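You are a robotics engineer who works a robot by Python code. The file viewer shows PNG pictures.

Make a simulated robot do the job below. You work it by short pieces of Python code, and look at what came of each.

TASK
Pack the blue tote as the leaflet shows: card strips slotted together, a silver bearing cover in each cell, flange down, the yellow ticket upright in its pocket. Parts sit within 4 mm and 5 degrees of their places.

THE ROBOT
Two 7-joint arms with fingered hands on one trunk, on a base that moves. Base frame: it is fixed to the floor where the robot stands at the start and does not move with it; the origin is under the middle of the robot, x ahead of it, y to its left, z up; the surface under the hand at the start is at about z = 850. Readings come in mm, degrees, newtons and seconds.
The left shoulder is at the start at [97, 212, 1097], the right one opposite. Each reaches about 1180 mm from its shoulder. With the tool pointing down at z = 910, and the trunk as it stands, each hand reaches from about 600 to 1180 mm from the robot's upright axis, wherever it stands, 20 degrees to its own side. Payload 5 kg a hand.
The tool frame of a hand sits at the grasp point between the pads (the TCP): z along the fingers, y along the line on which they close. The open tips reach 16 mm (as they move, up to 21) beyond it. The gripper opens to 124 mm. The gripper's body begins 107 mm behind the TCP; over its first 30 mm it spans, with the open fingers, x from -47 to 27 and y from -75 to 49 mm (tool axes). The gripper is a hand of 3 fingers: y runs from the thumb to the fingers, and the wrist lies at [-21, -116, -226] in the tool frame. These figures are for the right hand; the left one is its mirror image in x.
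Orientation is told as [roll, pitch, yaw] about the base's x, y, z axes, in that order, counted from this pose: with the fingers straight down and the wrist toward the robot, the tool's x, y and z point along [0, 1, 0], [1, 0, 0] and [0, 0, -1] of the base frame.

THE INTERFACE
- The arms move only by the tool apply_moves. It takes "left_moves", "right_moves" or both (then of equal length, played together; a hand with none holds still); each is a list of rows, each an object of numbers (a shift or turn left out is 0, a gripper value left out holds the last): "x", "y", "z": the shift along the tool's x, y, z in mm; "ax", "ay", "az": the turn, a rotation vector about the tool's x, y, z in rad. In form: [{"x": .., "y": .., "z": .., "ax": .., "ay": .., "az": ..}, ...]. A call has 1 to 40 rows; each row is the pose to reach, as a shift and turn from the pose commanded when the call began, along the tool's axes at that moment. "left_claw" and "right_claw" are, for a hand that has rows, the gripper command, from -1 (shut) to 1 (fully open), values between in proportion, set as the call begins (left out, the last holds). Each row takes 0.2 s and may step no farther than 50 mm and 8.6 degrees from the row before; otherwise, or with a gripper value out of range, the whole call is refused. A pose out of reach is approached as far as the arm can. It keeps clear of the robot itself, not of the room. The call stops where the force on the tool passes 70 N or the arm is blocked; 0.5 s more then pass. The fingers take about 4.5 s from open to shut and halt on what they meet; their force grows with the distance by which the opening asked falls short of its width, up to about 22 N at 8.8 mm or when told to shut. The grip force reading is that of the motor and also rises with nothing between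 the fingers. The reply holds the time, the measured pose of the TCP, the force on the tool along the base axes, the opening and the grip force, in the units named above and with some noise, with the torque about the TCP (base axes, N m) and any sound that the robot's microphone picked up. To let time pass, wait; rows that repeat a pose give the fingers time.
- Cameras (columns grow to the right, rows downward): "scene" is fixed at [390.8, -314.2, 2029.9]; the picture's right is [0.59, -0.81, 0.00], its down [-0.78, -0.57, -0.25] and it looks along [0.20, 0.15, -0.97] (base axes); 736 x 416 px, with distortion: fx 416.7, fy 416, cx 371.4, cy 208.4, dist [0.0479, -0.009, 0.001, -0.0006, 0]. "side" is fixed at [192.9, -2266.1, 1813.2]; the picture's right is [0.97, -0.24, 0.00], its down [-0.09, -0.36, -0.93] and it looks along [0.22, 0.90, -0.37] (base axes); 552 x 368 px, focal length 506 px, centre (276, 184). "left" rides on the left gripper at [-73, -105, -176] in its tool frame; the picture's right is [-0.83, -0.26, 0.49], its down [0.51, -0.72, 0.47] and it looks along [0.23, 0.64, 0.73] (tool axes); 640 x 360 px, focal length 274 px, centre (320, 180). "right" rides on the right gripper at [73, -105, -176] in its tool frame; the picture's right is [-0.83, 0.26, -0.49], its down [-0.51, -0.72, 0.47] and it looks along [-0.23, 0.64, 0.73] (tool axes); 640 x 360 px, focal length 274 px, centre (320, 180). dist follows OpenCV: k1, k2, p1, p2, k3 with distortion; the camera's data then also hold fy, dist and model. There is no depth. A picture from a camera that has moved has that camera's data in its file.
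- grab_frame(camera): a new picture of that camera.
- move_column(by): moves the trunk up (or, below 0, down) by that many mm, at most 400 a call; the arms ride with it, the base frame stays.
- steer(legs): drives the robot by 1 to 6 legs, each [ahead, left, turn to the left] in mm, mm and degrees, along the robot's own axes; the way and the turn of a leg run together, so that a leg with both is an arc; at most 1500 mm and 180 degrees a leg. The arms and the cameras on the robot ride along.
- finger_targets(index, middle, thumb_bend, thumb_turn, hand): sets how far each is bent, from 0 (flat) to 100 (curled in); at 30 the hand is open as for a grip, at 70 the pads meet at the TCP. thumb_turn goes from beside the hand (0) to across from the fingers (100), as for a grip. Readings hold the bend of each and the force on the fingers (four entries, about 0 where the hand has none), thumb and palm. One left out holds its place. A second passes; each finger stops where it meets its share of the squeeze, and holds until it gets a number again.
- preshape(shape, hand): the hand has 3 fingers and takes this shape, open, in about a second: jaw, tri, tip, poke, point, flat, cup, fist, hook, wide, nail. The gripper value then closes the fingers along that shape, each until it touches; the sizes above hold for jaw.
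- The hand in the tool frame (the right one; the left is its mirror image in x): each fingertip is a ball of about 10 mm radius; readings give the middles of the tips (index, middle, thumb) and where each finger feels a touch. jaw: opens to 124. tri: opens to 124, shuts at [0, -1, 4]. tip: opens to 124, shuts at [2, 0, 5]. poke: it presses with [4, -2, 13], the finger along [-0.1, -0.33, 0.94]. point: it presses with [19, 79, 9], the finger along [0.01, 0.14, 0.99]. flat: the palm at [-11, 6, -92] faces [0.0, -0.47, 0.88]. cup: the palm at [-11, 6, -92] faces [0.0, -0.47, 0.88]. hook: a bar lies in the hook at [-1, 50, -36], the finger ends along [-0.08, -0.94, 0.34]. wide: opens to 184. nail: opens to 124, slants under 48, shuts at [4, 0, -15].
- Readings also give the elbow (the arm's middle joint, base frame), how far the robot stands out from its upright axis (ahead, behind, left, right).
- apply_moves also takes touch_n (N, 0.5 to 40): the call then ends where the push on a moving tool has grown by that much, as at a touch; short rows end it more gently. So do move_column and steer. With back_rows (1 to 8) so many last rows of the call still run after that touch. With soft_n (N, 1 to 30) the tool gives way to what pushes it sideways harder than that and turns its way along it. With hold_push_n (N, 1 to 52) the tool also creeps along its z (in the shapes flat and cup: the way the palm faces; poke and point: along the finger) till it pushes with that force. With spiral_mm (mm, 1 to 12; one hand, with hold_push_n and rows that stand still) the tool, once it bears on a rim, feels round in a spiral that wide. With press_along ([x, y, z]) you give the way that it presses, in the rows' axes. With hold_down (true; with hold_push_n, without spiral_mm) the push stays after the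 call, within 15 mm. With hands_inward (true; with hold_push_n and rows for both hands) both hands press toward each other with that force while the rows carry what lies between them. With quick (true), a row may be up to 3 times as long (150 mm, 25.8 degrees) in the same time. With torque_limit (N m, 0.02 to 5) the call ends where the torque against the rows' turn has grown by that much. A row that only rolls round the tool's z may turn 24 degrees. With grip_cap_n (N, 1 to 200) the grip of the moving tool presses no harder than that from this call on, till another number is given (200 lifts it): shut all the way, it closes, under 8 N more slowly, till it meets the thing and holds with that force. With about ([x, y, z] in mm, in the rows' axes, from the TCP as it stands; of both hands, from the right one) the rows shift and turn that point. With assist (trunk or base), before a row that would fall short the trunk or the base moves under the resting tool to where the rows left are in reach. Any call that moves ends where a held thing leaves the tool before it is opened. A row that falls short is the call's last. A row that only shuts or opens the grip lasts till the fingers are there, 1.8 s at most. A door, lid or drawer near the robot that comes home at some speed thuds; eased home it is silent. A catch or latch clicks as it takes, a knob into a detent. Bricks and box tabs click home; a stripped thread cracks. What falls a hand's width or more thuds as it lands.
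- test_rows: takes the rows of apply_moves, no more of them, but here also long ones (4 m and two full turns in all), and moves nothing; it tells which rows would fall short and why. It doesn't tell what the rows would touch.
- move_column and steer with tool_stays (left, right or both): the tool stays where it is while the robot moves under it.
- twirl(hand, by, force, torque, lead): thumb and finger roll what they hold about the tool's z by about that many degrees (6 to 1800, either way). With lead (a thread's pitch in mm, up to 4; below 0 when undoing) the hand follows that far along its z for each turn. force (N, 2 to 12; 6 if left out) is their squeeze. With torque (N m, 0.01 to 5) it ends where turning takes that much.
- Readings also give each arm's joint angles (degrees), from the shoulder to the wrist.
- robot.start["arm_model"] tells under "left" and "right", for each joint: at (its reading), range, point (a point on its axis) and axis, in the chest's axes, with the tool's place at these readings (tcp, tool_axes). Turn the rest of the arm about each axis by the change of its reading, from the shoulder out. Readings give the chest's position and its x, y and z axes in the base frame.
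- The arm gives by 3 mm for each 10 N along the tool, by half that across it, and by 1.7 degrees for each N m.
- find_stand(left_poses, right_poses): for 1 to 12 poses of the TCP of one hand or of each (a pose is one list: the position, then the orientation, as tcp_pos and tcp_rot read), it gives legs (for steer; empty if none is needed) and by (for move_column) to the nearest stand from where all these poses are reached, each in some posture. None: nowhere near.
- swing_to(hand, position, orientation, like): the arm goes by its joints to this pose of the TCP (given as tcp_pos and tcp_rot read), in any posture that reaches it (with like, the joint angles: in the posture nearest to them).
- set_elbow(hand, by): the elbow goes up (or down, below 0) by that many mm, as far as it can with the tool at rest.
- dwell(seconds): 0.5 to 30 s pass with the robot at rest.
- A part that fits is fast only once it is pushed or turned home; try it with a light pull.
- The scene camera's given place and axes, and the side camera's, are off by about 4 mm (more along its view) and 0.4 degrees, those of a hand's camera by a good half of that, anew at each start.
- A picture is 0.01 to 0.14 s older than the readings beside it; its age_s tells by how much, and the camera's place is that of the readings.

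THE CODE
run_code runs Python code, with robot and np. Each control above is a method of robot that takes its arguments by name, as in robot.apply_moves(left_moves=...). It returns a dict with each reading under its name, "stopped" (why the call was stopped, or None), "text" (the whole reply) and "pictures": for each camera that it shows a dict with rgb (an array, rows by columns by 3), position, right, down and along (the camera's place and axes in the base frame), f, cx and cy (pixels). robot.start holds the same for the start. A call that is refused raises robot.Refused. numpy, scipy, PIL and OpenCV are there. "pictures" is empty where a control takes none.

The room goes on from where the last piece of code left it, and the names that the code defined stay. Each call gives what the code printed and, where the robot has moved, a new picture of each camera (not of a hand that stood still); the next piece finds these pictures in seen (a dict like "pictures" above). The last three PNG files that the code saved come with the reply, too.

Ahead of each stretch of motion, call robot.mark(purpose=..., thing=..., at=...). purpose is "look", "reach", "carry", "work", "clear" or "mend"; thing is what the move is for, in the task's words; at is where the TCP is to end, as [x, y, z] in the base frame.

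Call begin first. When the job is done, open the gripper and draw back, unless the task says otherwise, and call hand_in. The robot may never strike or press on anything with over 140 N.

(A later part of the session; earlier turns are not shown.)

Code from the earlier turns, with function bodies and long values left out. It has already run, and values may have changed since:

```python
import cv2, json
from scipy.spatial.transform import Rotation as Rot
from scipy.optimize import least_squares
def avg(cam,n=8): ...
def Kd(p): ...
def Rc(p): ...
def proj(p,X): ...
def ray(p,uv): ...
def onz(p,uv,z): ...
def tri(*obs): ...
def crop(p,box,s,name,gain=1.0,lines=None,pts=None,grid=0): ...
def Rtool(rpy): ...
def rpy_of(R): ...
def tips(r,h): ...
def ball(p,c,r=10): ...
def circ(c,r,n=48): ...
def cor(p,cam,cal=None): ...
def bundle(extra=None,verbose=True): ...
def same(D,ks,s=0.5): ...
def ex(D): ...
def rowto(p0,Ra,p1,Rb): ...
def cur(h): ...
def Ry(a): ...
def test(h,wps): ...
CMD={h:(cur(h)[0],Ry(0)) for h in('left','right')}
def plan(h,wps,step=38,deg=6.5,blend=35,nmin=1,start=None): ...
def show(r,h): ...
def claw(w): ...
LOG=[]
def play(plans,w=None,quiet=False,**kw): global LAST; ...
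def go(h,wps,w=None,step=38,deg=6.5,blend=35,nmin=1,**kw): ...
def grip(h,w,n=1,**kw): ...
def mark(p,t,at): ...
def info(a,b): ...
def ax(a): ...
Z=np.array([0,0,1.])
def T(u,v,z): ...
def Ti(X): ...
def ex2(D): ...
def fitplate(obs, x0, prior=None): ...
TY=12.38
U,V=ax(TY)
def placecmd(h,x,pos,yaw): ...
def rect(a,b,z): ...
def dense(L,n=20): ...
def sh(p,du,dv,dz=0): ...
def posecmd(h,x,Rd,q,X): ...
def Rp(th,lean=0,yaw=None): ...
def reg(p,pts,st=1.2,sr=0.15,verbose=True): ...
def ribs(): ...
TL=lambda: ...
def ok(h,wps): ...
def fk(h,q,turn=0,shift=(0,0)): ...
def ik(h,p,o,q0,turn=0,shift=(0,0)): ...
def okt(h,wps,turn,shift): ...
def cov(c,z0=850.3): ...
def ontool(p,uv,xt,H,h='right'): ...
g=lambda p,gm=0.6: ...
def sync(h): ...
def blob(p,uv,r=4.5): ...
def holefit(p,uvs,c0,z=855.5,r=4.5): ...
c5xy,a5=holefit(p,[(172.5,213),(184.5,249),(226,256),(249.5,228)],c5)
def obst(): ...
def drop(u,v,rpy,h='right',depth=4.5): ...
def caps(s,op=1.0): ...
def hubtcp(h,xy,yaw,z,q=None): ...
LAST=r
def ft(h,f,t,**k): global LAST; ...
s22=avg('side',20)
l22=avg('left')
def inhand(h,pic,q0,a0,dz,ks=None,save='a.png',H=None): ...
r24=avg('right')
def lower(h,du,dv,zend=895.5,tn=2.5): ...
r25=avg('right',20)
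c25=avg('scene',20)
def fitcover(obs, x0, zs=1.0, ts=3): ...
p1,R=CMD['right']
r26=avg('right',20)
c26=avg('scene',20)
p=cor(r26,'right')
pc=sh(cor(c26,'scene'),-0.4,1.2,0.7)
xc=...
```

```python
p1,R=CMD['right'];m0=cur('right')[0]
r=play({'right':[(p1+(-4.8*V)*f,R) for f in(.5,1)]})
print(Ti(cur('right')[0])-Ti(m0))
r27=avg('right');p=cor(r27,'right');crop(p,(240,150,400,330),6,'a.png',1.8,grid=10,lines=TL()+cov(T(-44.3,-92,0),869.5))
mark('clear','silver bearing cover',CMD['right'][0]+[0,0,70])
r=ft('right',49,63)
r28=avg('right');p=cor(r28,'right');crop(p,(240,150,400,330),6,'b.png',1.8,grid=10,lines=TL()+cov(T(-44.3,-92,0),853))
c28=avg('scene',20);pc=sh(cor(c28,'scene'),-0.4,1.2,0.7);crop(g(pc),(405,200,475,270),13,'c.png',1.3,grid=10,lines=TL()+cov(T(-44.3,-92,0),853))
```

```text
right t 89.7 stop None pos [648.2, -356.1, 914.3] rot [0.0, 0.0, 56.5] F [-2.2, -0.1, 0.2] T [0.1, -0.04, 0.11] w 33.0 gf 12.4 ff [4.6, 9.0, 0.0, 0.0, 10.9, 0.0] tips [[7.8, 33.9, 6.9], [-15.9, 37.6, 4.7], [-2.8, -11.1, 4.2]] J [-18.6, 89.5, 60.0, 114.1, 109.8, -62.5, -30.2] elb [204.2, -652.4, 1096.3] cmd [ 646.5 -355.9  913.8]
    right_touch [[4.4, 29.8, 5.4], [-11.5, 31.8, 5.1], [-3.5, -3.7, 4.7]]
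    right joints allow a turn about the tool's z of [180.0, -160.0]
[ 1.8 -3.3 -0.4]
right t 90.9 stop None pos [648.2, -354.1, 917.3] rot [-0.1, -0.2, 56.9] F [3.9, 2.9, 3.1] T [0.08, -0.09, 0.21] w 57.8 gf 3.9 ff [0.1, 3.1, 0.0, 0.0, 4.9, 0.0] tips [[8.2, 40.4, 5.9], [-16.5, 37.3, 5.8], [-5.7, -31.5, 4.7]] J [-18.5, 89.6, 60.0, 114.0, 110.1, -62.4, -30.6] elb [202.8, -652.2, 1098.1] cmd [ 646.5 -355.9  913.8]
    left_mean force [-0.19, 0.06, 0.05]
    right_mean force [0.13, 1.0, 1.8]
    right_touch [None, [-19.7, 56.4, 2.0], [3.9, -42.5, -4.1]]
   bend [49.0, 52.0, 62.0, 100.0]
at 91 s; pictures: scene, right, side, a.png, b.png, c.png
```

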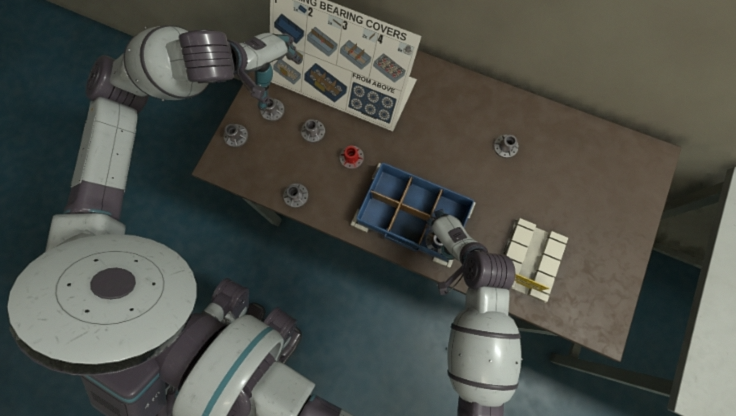

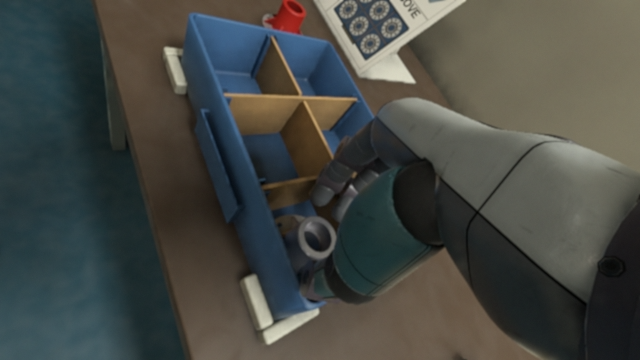

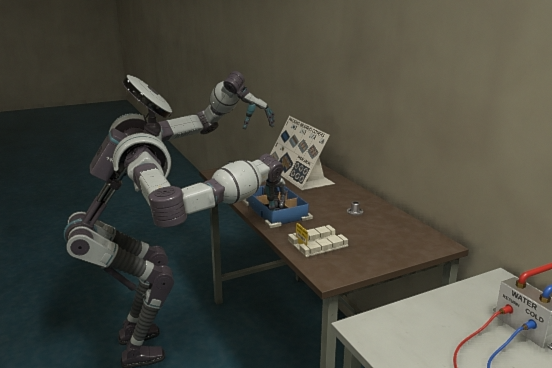

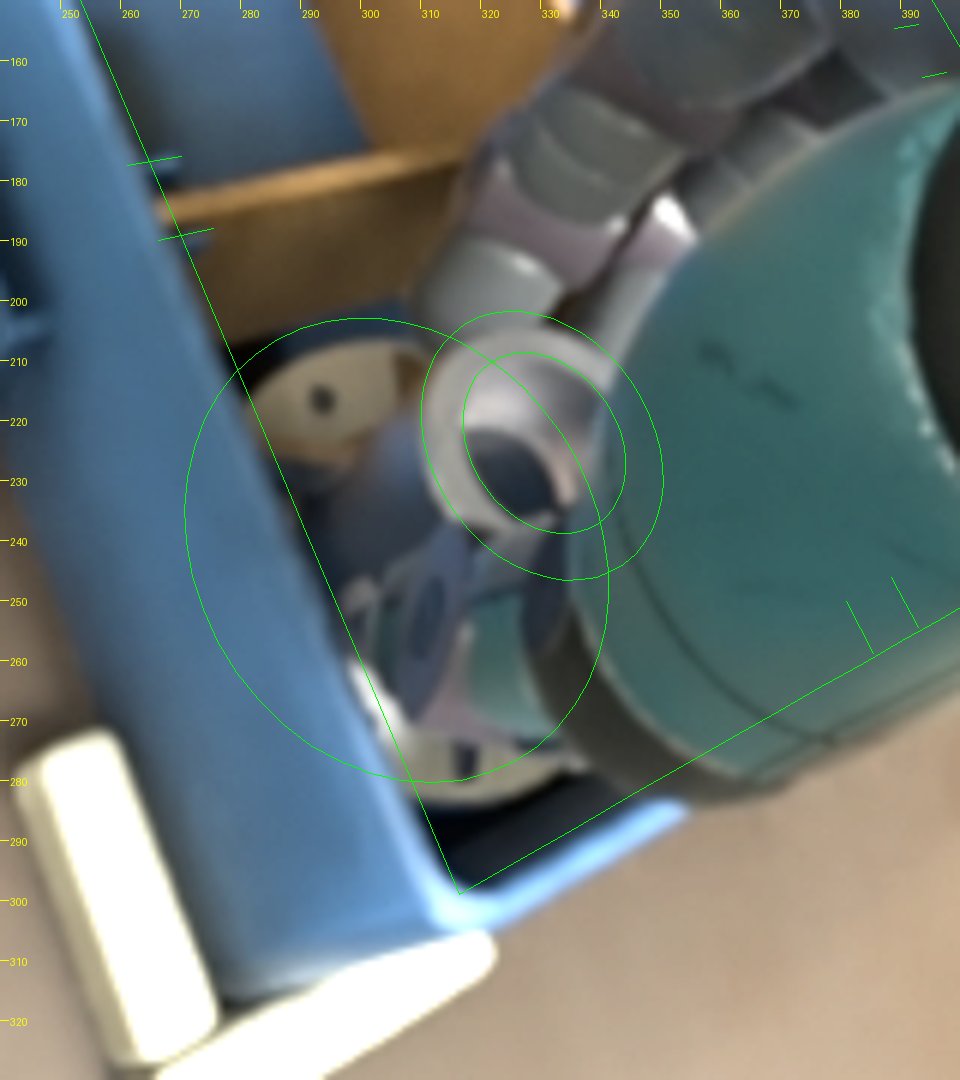

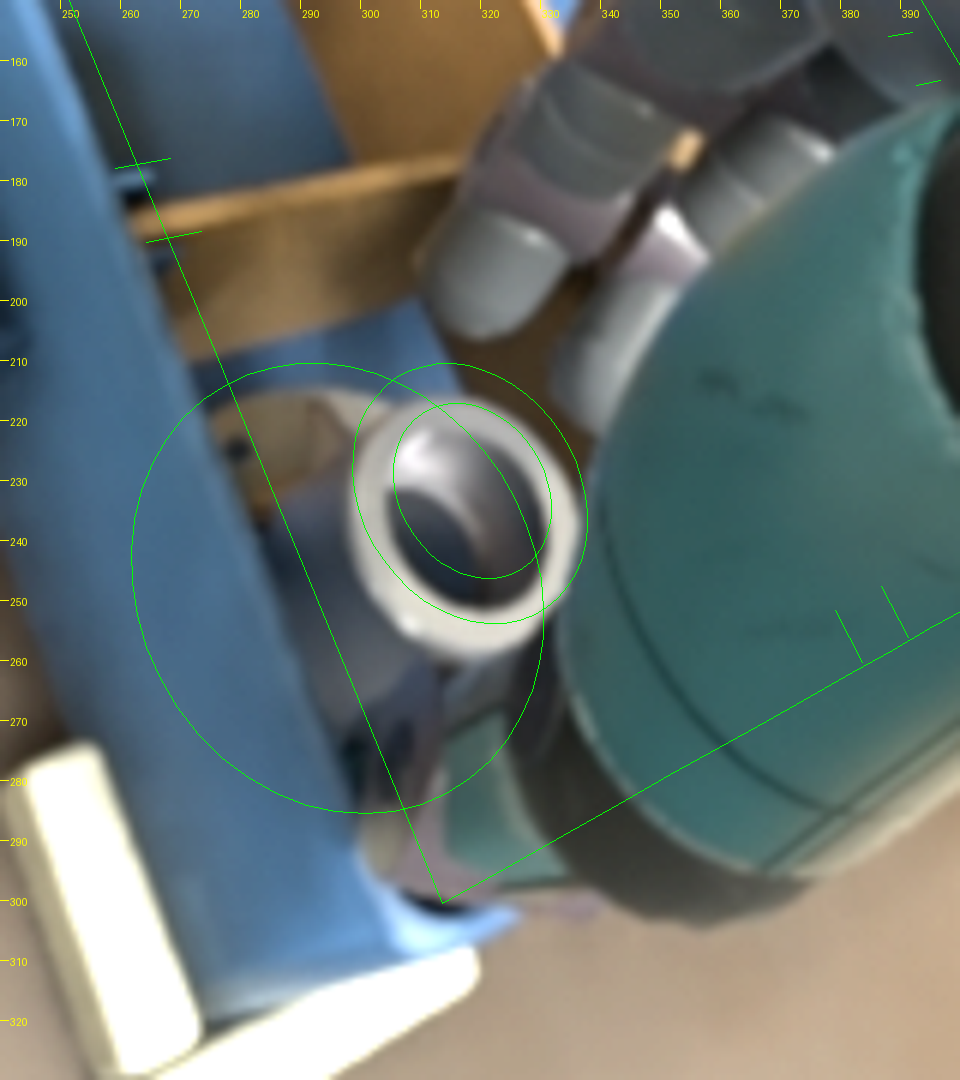

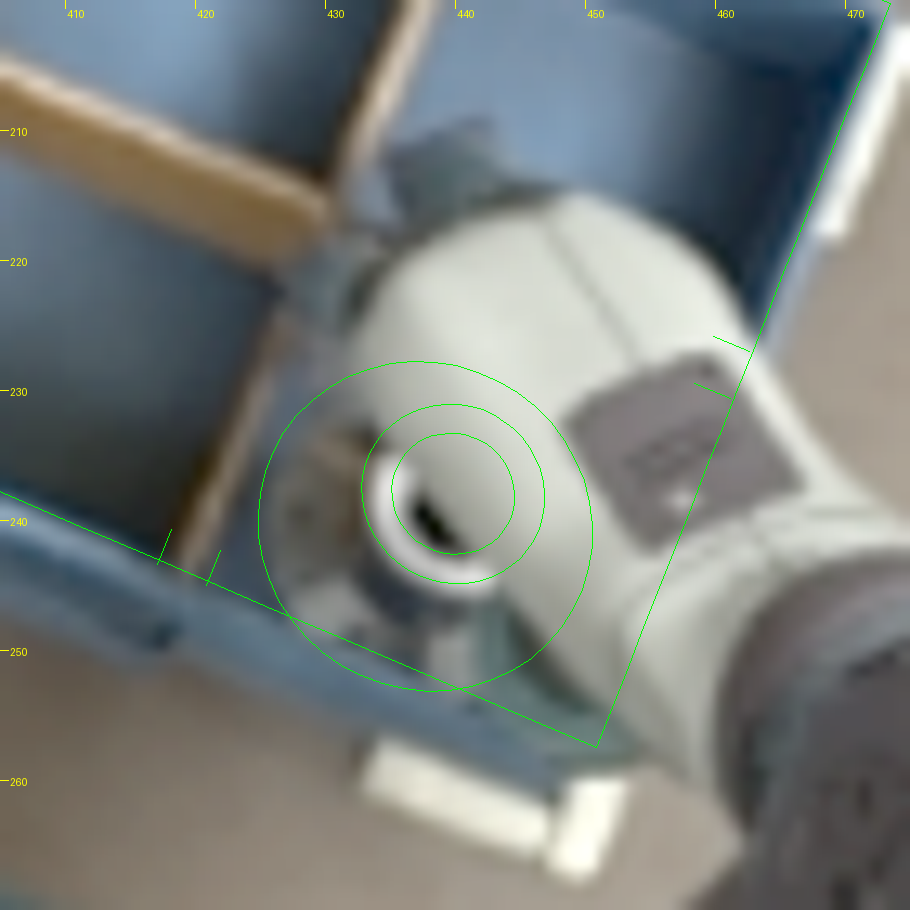

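```python
c=CMD['right'][0]
r=go('right',[(c+[0,0,50],56.5)],step=16)
r29=avg('right',12);p=cor(r29,'right');crop(g(p,.8),(170,40,400,340),4.5,'a.png',1.5,grid=10,lines=TL()+cov(T(-44.3,-92,0),853))
c29=avg('scene',20);pc=sh(cor(c29,'scene'),-0.4,1.2,0.7);crop(g(pc),(345,155,485,275),9,'c.png',1.3,grid=10,lines=TL()+cov(T(-44.3,-92,0),853))
```

```text
right t 92.7 stop None pos [646.1, -355.8, 964.0] rot [0.1, 0.0, 56.5] F [0.3, 0.7, 0.4] T [0.02, -0.02, -0.02] w 49.5 gf 0.2 ff [0.0, 0.0, 0.0, 0.0, 0.0, 0.1] tips [[8.1, 42.4, 5.8], [-15.5, 42.6, 4.7], [-5.3, -20.3, 3.0]] J [-14.8, 90.5, 62.0, 113.2, 111.7, -67.3, -28.2] elb [205.7, -653.7, 1105.3] cmd [ 646.5 -355.9  963.8]
    right joints allow a turn about the tool's z of [180.0, -160.0]
at 93 s; pictures: scene, right, side, a.png, c.png
```

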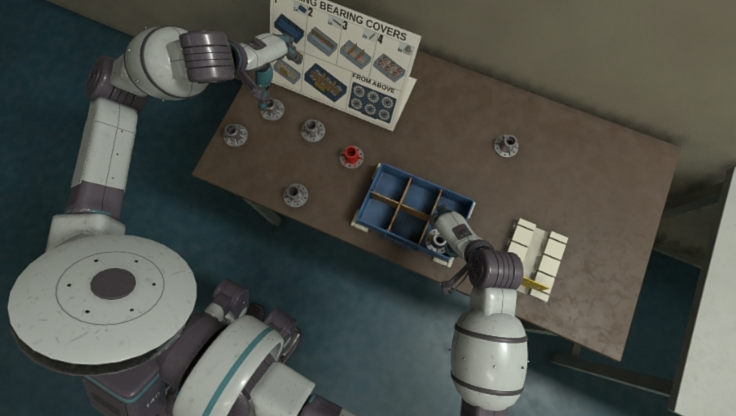

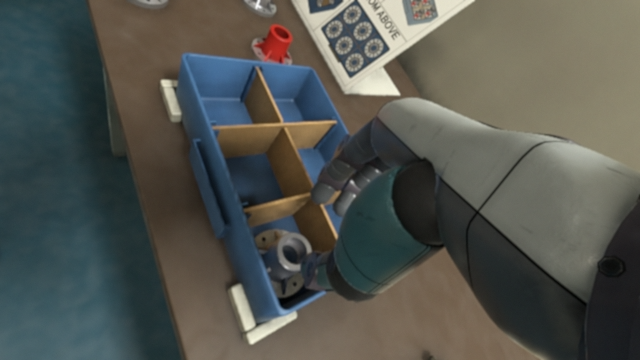

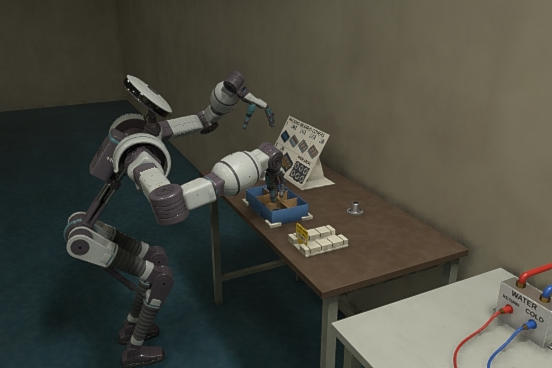

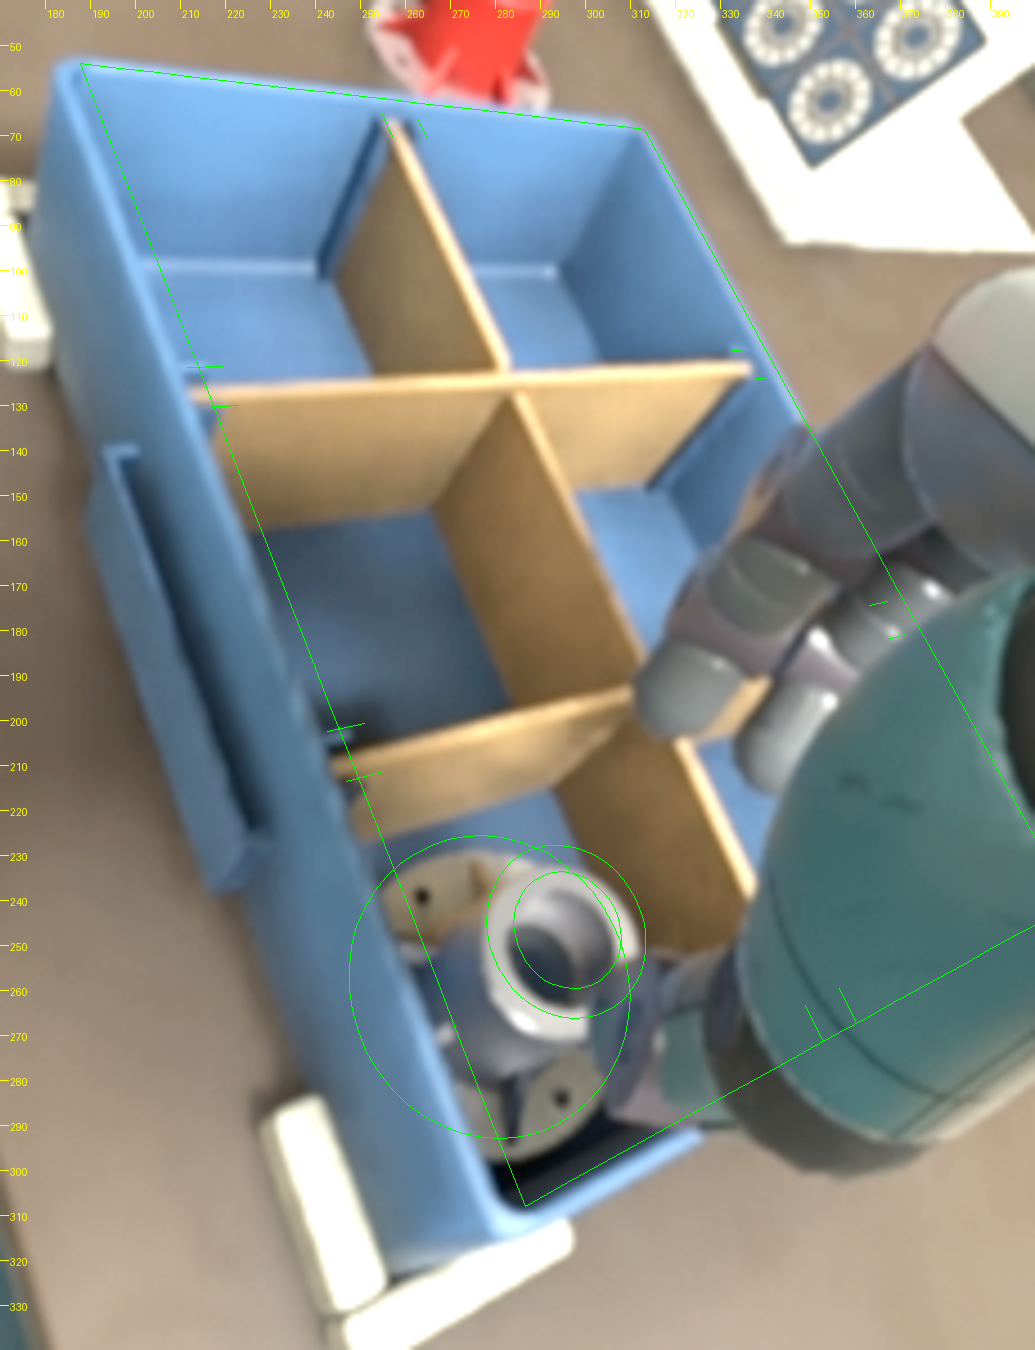

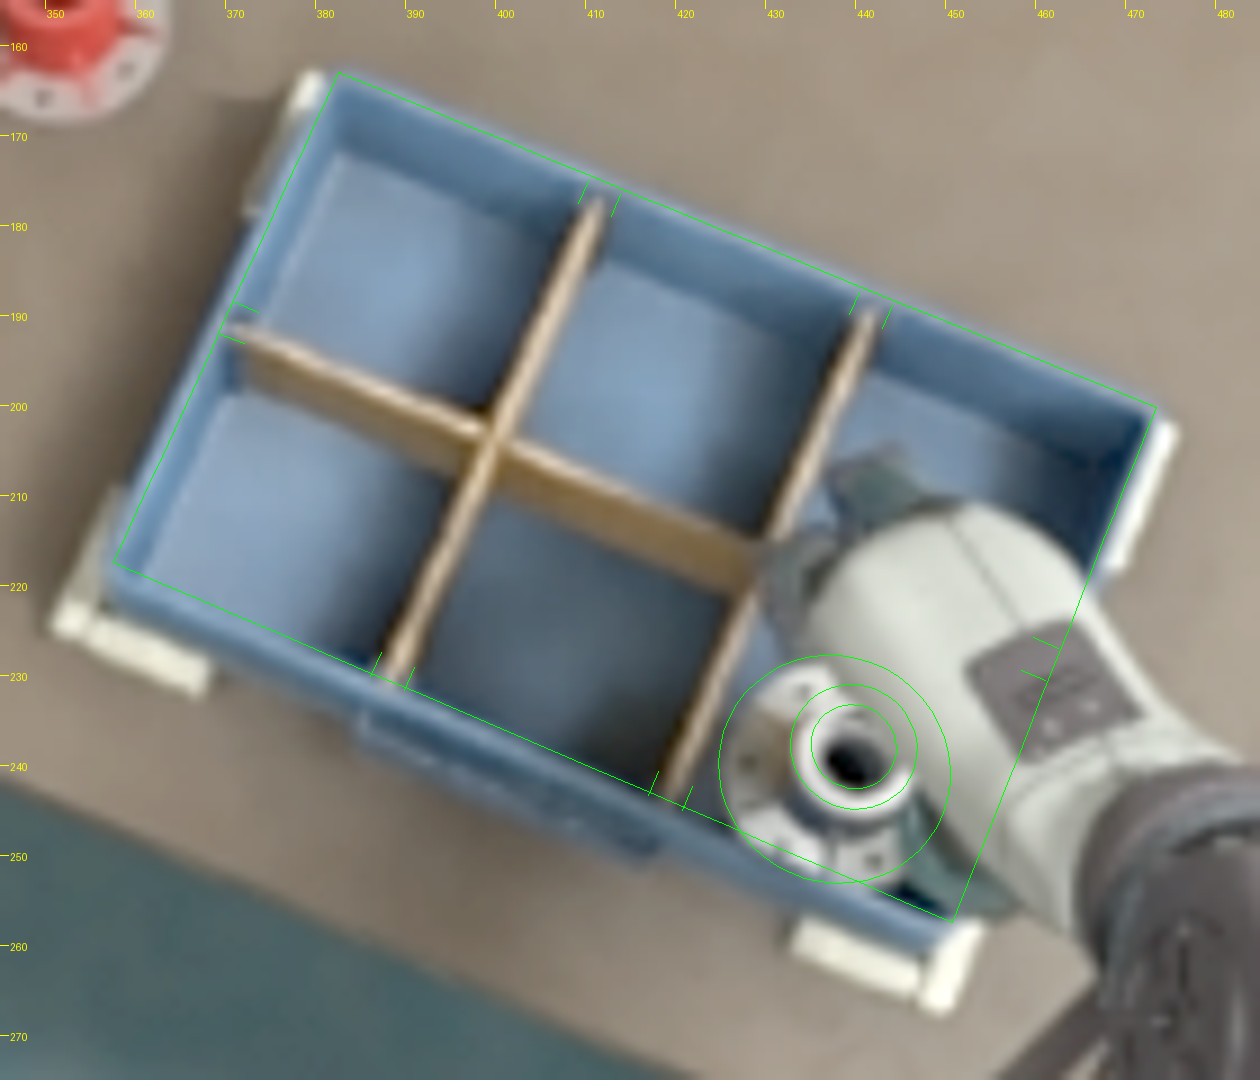

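```python
def ortho(p,z,ur=(-110,110),vr=(-160,160),s=2):
    u=np.arange(ur[1],ur[0],-1/s);v=np.arange(vr[1],vr[0],-1/s);UU,VV=np.meshgrid(u,v,indexing='ij')
    X=T(0,0,z)+UU[...,None]*U+VV[...,None]*V;uv=proj(p,X.reshape(-1,3)).reshape(*UU.shape,2).astype(np.float32)-.5
    return cv2.remap(p['rgb'],uv[...,0],uv[...,1],cv2.INTER_CUBIC),u,v
def ridge(p,z,axis,c,rng,half=6):
    """centre of the bright top edge of a strip or rim near coordinate c"""
    a,u,v=ortho(p,z,(c-half,c+half) if axis=='u' else rng,rng if axis=='u' else (c-half,c+half),5)
    pr_=a.astype(float).mean(1 if axis=='u' else 0);return (u if axis=='u' else v),pr_
import matplotlib
```

```text
Traceback (most recent call last):
  File "code56", line 10, in <module>
    import matplotlib
ModuleNotFoundError: No module named 'matplotlib'
at 93 s; pictures: none, as the robot has not moved
```

```python
p=cor(r29,'right')
for nm,uv,z in(('longL',(256.5,65.8),913),('s1far',(337,121.5),913),('x1',(283.2,124.5),913),('s2near',(250,208.7),913),('s2mid',(305,194.7),913),('long',(330,221.5),913),('rimR outer',(310,301.3),918),('rimR inner',(308,298.3),918.6),('rimN inner',(268,277),918.6),('hub',(294.7,250.8),898)):print(nm,Ti(onz(p,uv,z)))
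xy,a=holefit(p,[(263.8,239.2),(294.8,284.3)],T(-46,-96,0),858.2,r=4);print(Ti(np.r_[xy,0]),(a-TY-90+30)%60-30)
p=cor(r24,'right')
for nm,uv,z in(('s2near',(250,210.8),913),('rimR outer',(310,301.2),918),('rimN inner',(266,277),918.6)):print('before',nm,Ti(onz(p,uv,z)))
```

```text
longL [ -3.4 136.5 913. ]
s1far [ 83.5  44.8 913. ]
x1 [ -5.1  43.8 913. ]
s2near [-82.2 -47.2 913. ]
s2mid [-19.2 -47.  913. ]
long [ -4.3 -82.5 913. ]
rimR outer [ -64.8 -140.8  918. ]
rimR inner [ -65.8 -137.9  918.6]
rimN inner [ -91.7 -108.9  918.6]
hub [-47.9 -95.3 898. ]
holes [ 656.2 -349.4] 56.6 res [ 0.2 -0.3 -0.2  0.3]
[-47.7 -95.5   0. ] 14.183928750414125
before s2near [-78.3 -45.8 913. ]
before rimR outer [ -59.7 -139.9  918. ]
before rimN inner [ -89.  -106.5  918.6]
at 93 s; pictures: none, as the robot has not moved
```

```python
H22=[r_ for r_ in LOG if abs(r_['time']-78.4)<.05][0]
q=cor(s22,'side');crop(g(q),(325,172,355,200),30,'a.png',1.4,grid=5,lines=cov(c5xy)+[ball(q,c) for c in tips(H22,'right')])
q=cor(l22,'left');crop(g(q),(475,25,540,85),15,'b.png',1.3,grid=10,lines=cov(c5xy)+[ball(q,c) for c in tips(H22,'right')])
```

```text
at 93 s; pictures: a.png, b.png
```

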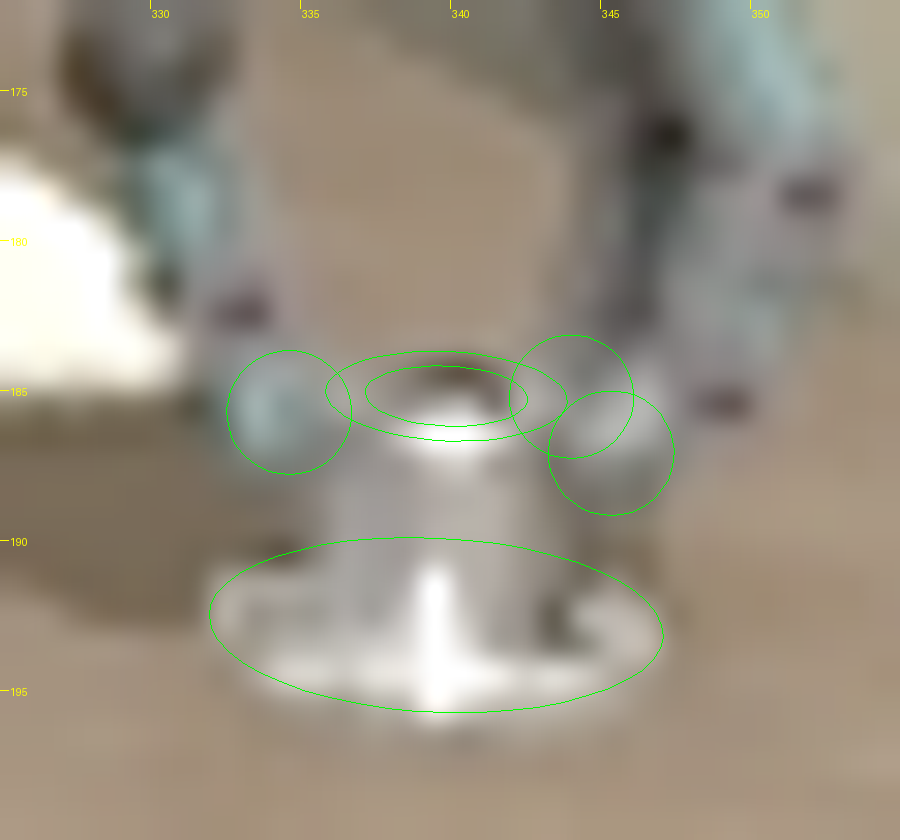

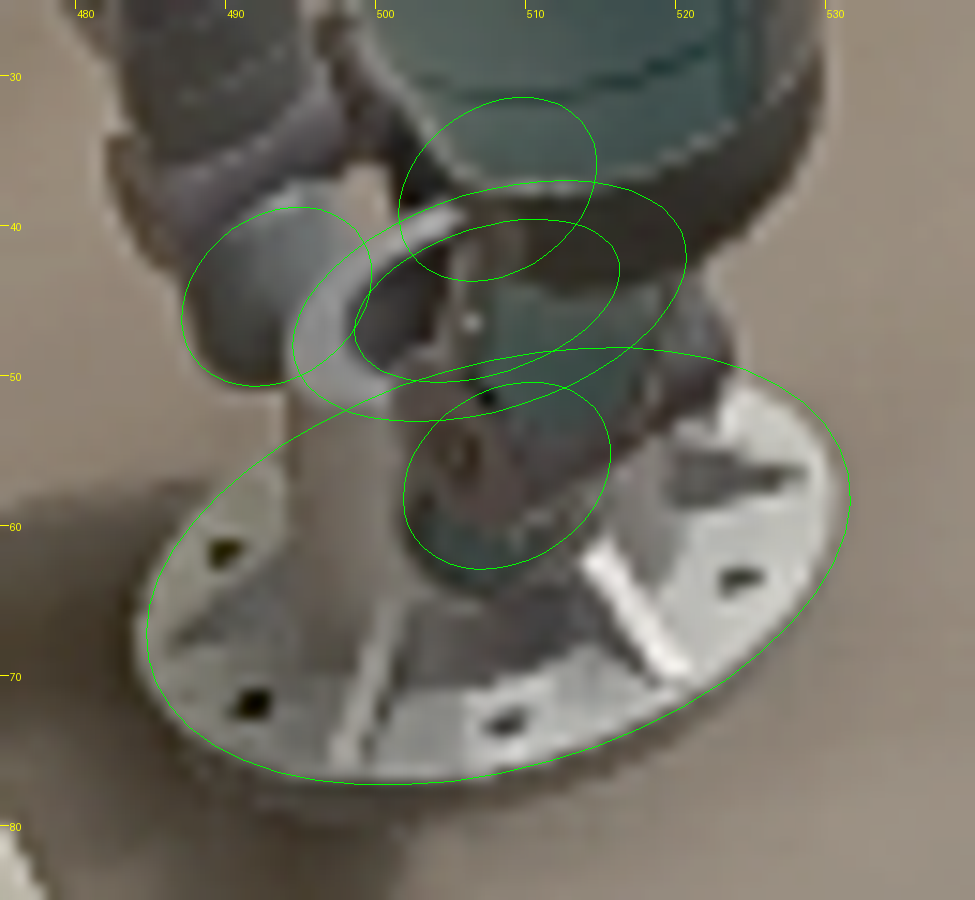

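```python
hub=np.array([656.1,-349.3]);TC=T(-2.6,-1.4,918.6)
tg=hubtcp('right',hub,65,898,[0.8,-1.0])
mark('mend','silver bearing cover',tg)
r=robot.preshape(shape='tip',hand='right');LAST=r;sync('right')
r=go('right',[(tg+[0,0,38],65)],w=45,nmin=15,grip_cap_n=4.5)
r30=avg('right');p=cor(r30,'right');crop(g(p,.8),(230,150,400,340),6,'a.png',1.5,grid=10,lines=TL()+cov(hub,853)+[ball(p,c) for c in tips(LAST,'right')])
print(cur('right')[0]-tg)
```

```text
right t 96.8 stop None pos [657.7, -348.6, 936.4] rot [-0.3, 0.0, 65.0] F [-0.2, 0.4, -0.1] T [0.0, -0.01, -0.02] w 43.1 gf 0.0 ff [0.0, 0.0, 0.0, 0.0, 0.0, 0.0] tips [[0.4, 32.0, 5.4], [-12.3, -4.8, -56.7], [0.1, -33.5, 3.4]] J [-17.0, 93.5, 59.2, 110.3, 116.6, -65.5, -39.4] elb [228.2, -648.0, 1117.9] cmd [ 657.2 -348.7  936. ]
    right joints allow a turn about the tool's z of [190.0, -150.0]
[ 0.5  0.1 38.4]
at 97 s; pictures: scene, right, side, a.png
```

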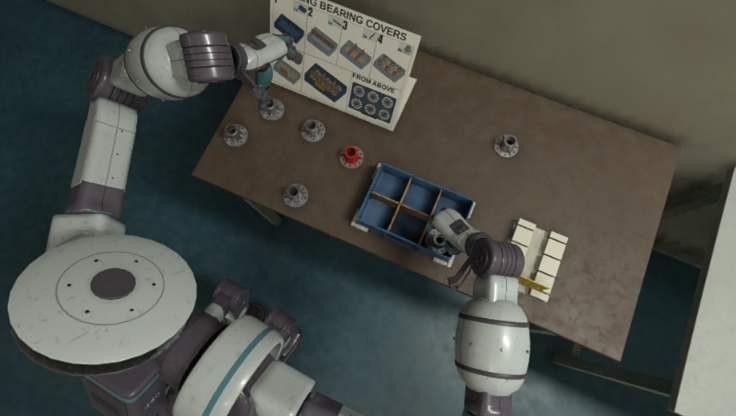

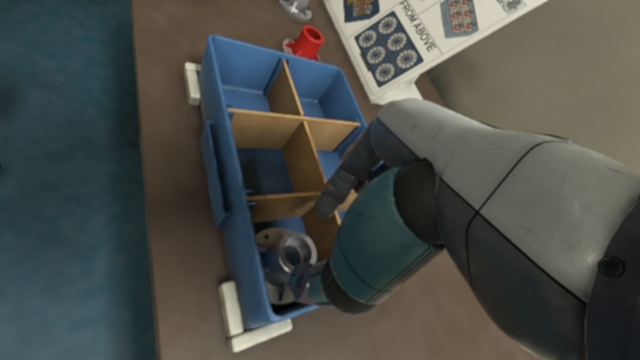

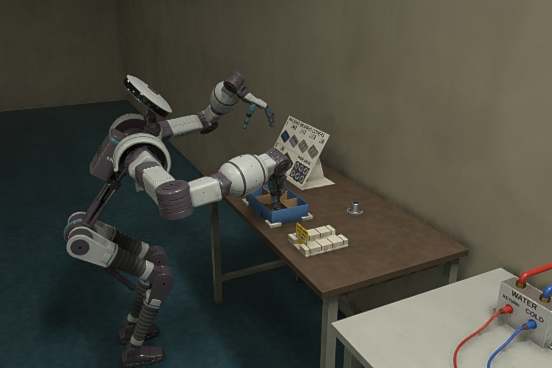

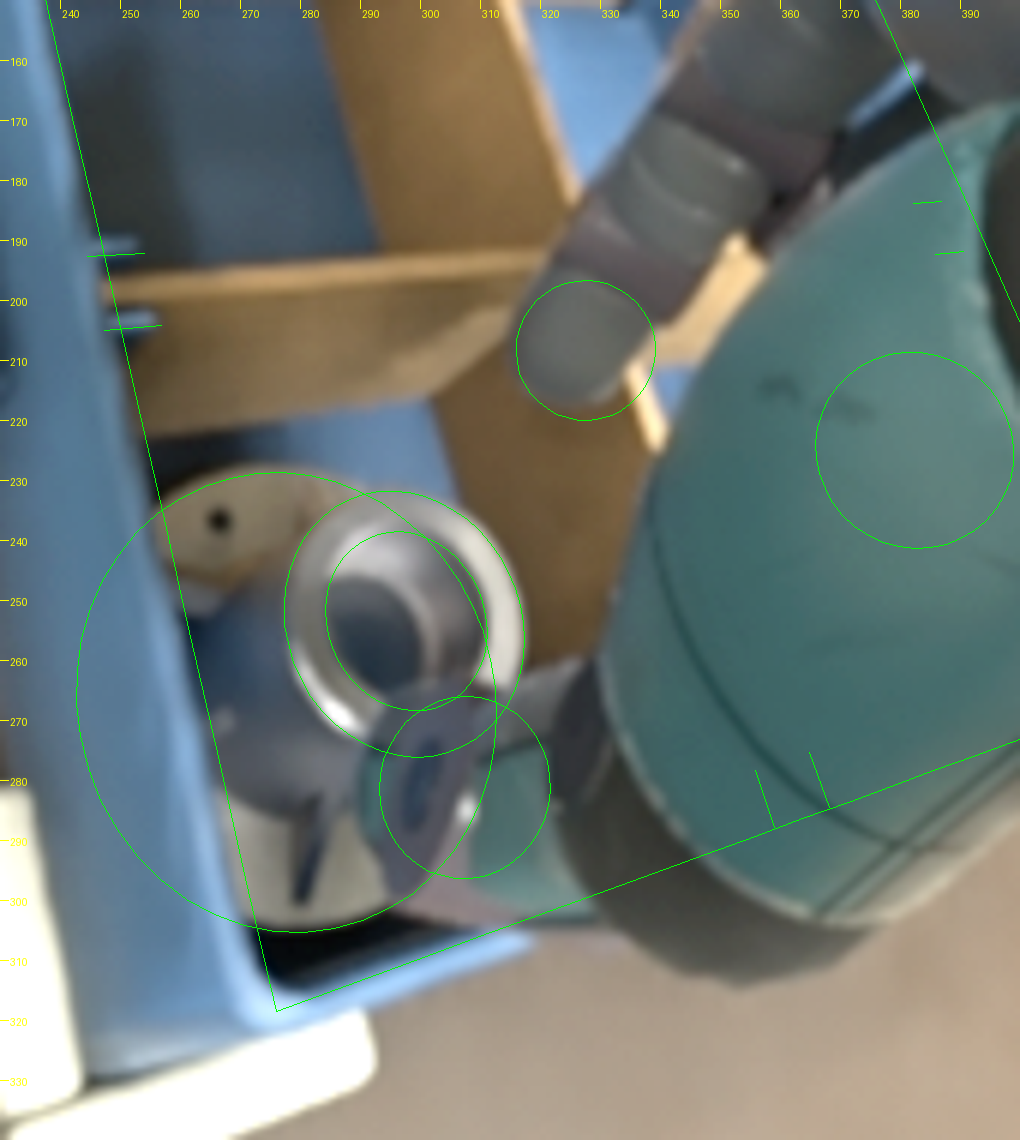

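```python
r=lower('right',0,0.8,898,3)
print(cur('right')[0]-tg)
r31=avg('right');p=cor(r31,'right');crop(g(p,.8),(240,150,400,330),6,'a.png',1.5,grid=10,lines=TL()+cov(hub,853)+[ball(p,c) for c in tips(LAST,'right')])
```

```text
right t 99.2 stop stopped in row 9 (right hand): the force on the tool changed by as much as was asked; the commanded pose now lies on the row's line, as far along as the tool got pos [657.3, -347.3, 904.4] rot [-0.3, 0.1, 64.9] F [-0.9, 1.9, 0.8] T [-0.05, -0.01, -0.05] w 42.8 gf 0.1 ff [0.1, 0.0, 0.0, 0.1, 1.8, 0.1] tips [[0.4, 32.0, 5.4], [-12.3, -4.8, -56.7], [-0.4, -33.2, 3.1]] J [-18.2, 93.1, 56.8, 110.9, 115.5, -62.5, -40.7] elb [224.0, -649.3, 1111.9] cmd [ 657.3 -347.3  904.4]
    right_touch [None, None, [-5.7, -51.6, -15.0]]
    right joints allow a turn about the tool's z of [180.0, -150.0]
    stopped in row 9 (right hand) the force on the tool changed by as much as was asked; the commanded pose now lies on the row's line, as far along as the tool got
[0.1 1.4 6.4]
at 99 s; pictures: scene, right, side, a.png
```

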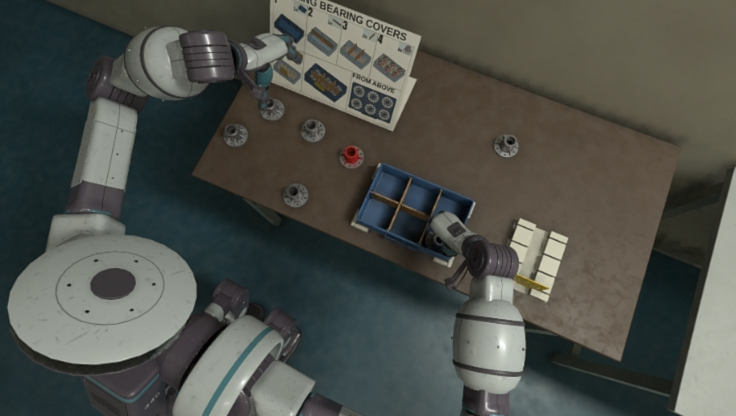

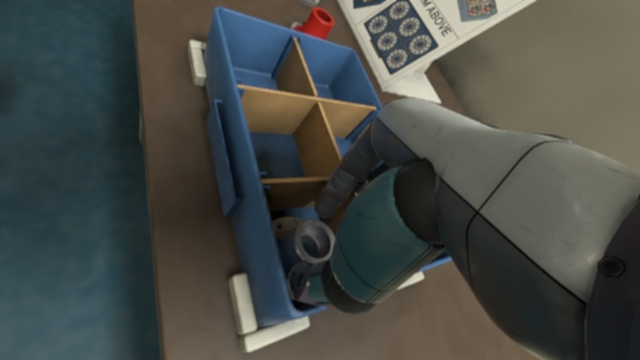

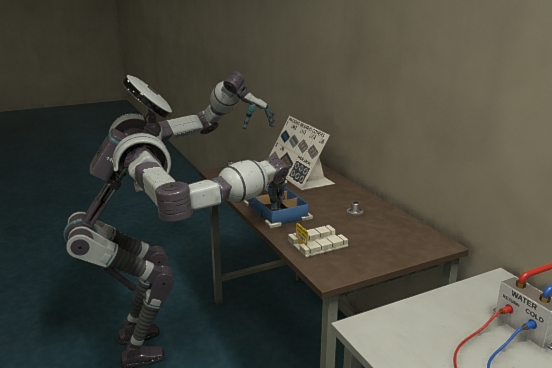

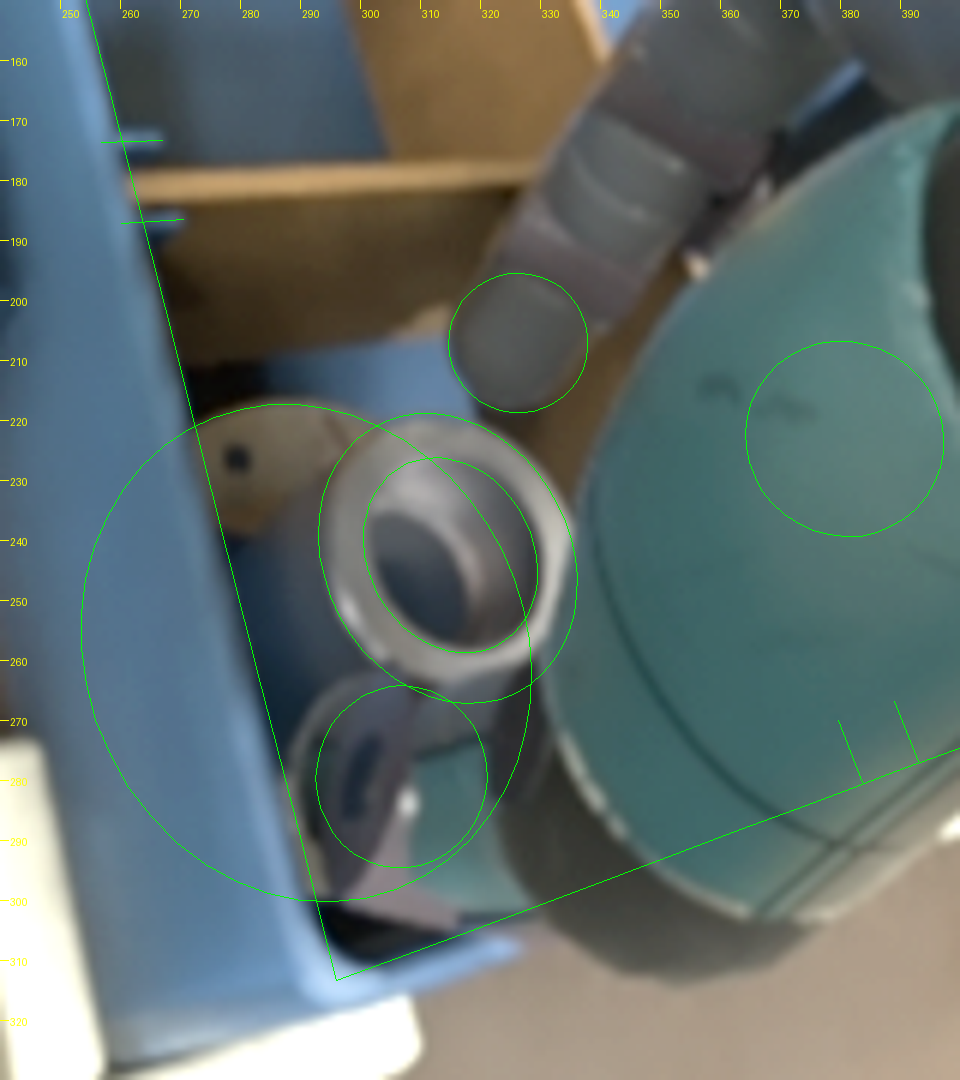

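```python
p1=CMD['right'][0];R=Ry(63);dy=R[:,1]*2.2
r=play({'right':[(p1+dy*.8,R),(p1+dy-[0,0,2],R),(p1+dy-[0,0,4.3],R),(p1+dy-[0,0,6.3],R)]},touch_n=4)
print(R.T@(np.r_[hub,898]-cur('right')[0]))
if r['stopped'] is None:
    r=grip('right',31,n=2)
r32=avg('right');p=cor(r32,'right');crop(g(p,.8),(240,150,400,330),6,'a.png',1.5,grid=10,lines=TL()+cov(hub,853)+[ball(p,c) for c in tips(LAST,'right')])
```

```text
right t 100.5 stop None pos [658.2, -346.6, 899.3] rot [0.1, -0.1, 63.2] F [-0.9, -1.5, 1.9] T [0.05, -0.03, -0.1] w 45.7 gf 0.1 ff [3.4, 0.0, 0.0, 0.1, 2.2, 0.0] tips [[1.4, 29.6, 3.8], [-12.3, -4.8, -56.7], [-0.4, -33.2, 3.1]] J [-18.4, 93.0, 56.3, 111.2, 114.8, -61.2, -39.0] elb [225.0, -649.7, 1111.3] cmd [ 658.3 -345.3  898.1]
    right_touch [[5.6, 47.5, -18.0], None, [-8.4, -53.5, -20.0]]
    right joints allow a turn about the tool's z of [180.0, -150.0]
[ 0.6 -3.4  1.3]
right t 102.2 stop None pos [658.4, -346.5, 899.6] rot [0.1, 0.1, 63.4] F [2.0, -0.1, -0.3] T [-0.04, 0.02, 0.0] w 34.4 gf 4.3 ff [3.4, 0.1, 0.0, 0.0, 3.6, 0.0] tips [[2.6, 24.9, 5.5], [-13.2, -5.3, -64.3], [-0.6, -28.4, 3.1]] J [-18.4, 93.0, 56.2, 111.1, 114.9, -61.2, -39.2] elb [223.6, -647.2, 1112.6] cmd [ 658.3 -345.3  898.1]
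    left_mean force [-0.07, 0.06, -0.05]
    right_mean force [-0.06, -0.27, 0.53]
    right_touch [[1.5, 17.1, 5.8], None, [-0.2, -18.6, 2.4]]
    right joints allow a turn about the tool's z of [180.0, -150.0]
at 102 s; pictures: scene, right, side, a.png
```

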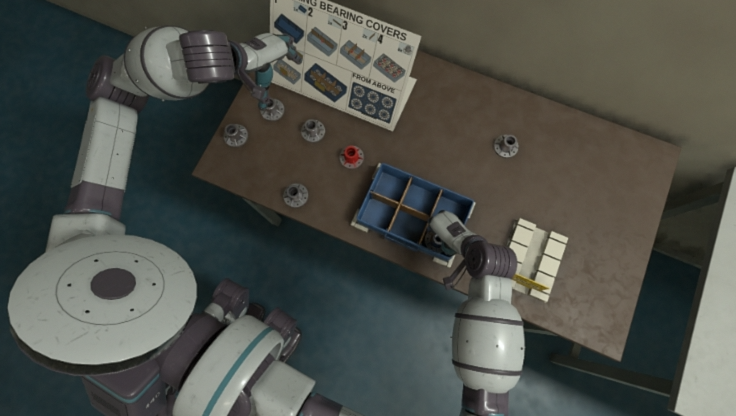

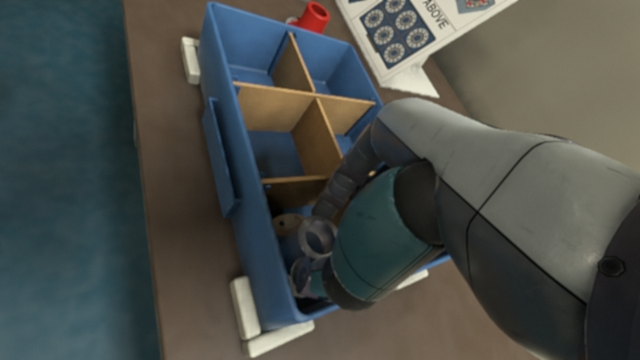

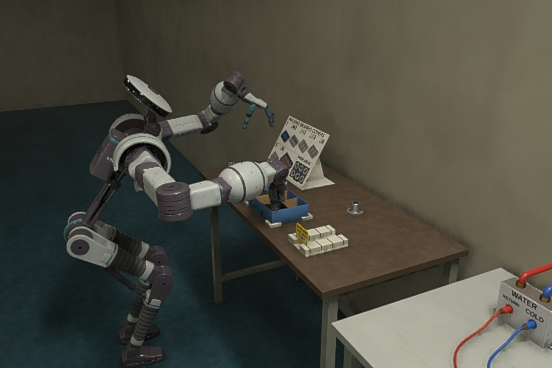

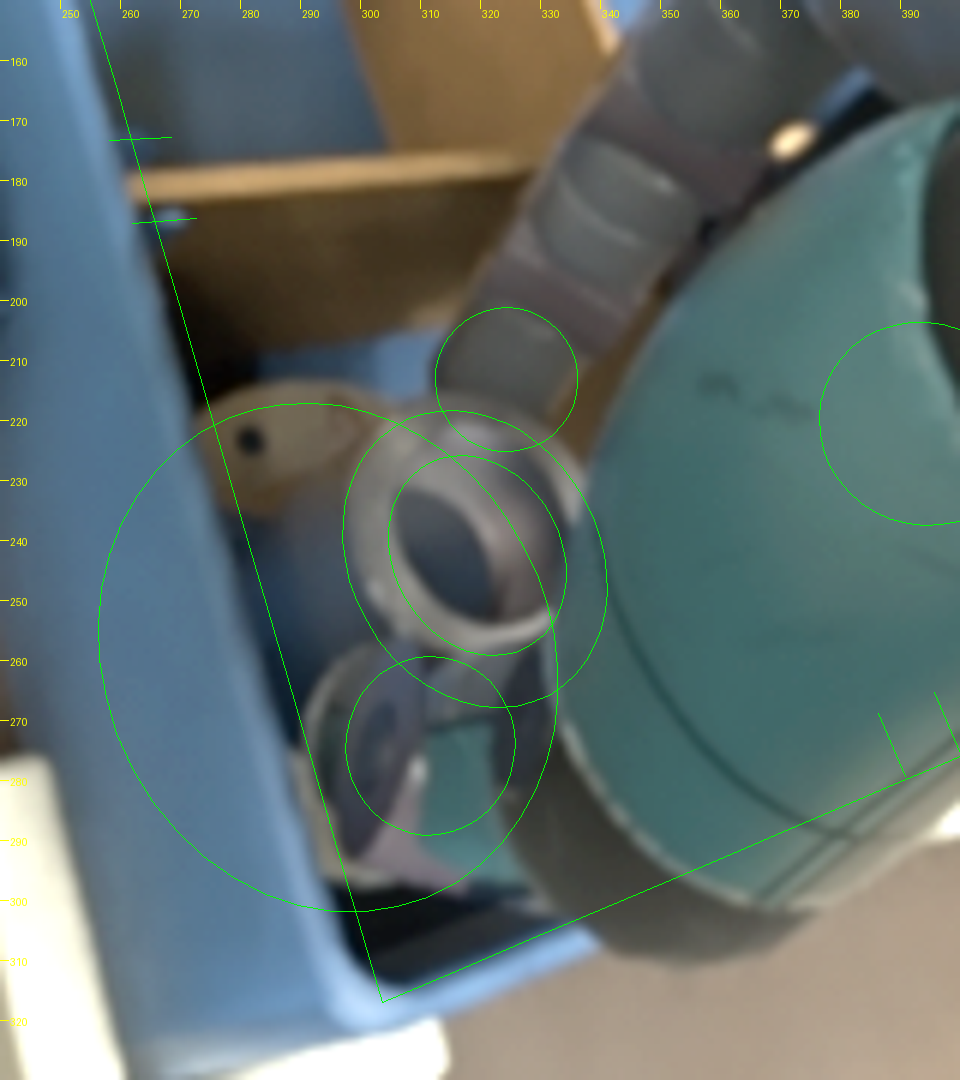

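```python
sync('right');cell=T(-44.3,-92,0);print(cell,cur('right')[0]+cur('right')[1]@[1,-1,0])
tg=hubtcp('right',cell,50,905,[1,-1])
r=play({'right':[(CMD['right'][0]+[0,0,2.5],Ry(62.5)),(hubtcp('right',cell,59,904.5,[1,-1]),Ry(59)),(hubtcp('right',cell,54,905.5,[1,-1]),Ry(54)),(tg,Ry(50))]})
r33=avg('right');p=cor(r33,'right');crop(g(p,.8),(240,150,400,330),6,'a.png',1.5,grid=10,lines=TL()+cov(cell,858.4),pts=[cell+[0,0,863.6]+28.7*ax(42.4+60*k)[0] for k in range(6)])
c33=avg('scene',20);pc=sh(cor(c33,'scene'),-0.4,1.2,0.7);crop(g(pc),(405,200,475,270),13,'c.png',1.3,grid=10,lines=TL()+cov(cell,858.4),pts=[cell+[0,0,863.6]+28.7*ax(42.4+60*k)[0] for k in range(6)])
```

```text
[ 656.5 -347.2    0. ] [ 657.1 -346.9  899.6]
right t 103.7 stop None pos [658.0, -347.3, 906.6] rot [0.1, -0.3, 50.2] F [-0.6, -0.9, -1.2] T [0.01, 0.0, -0.01] w 34.2 gf 3.9 ff [3.4, 0.0, 0.2, 0.0, 3.4, 0.0] tips [[2.6, 24.9, 5.5], [-12.4, -4.3, -68.3], [-0.6, -28.4, 3.1]] J [-16.4, 90.2, 56.4, 115.3, 105.0, -58.6, -21.8] elb [203.7, -652.3, 1097.8] cmd [ 657.9 -347.1  905. ]
    right_touch [[1.6, 17.2, 5.2], None, [0.1, -18.9, 2.7]]
    right joints allow a turn about the tool's z of [170.0, -160.0]
at 104 s; pictures: scene, right, side, a.png, c.png
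```

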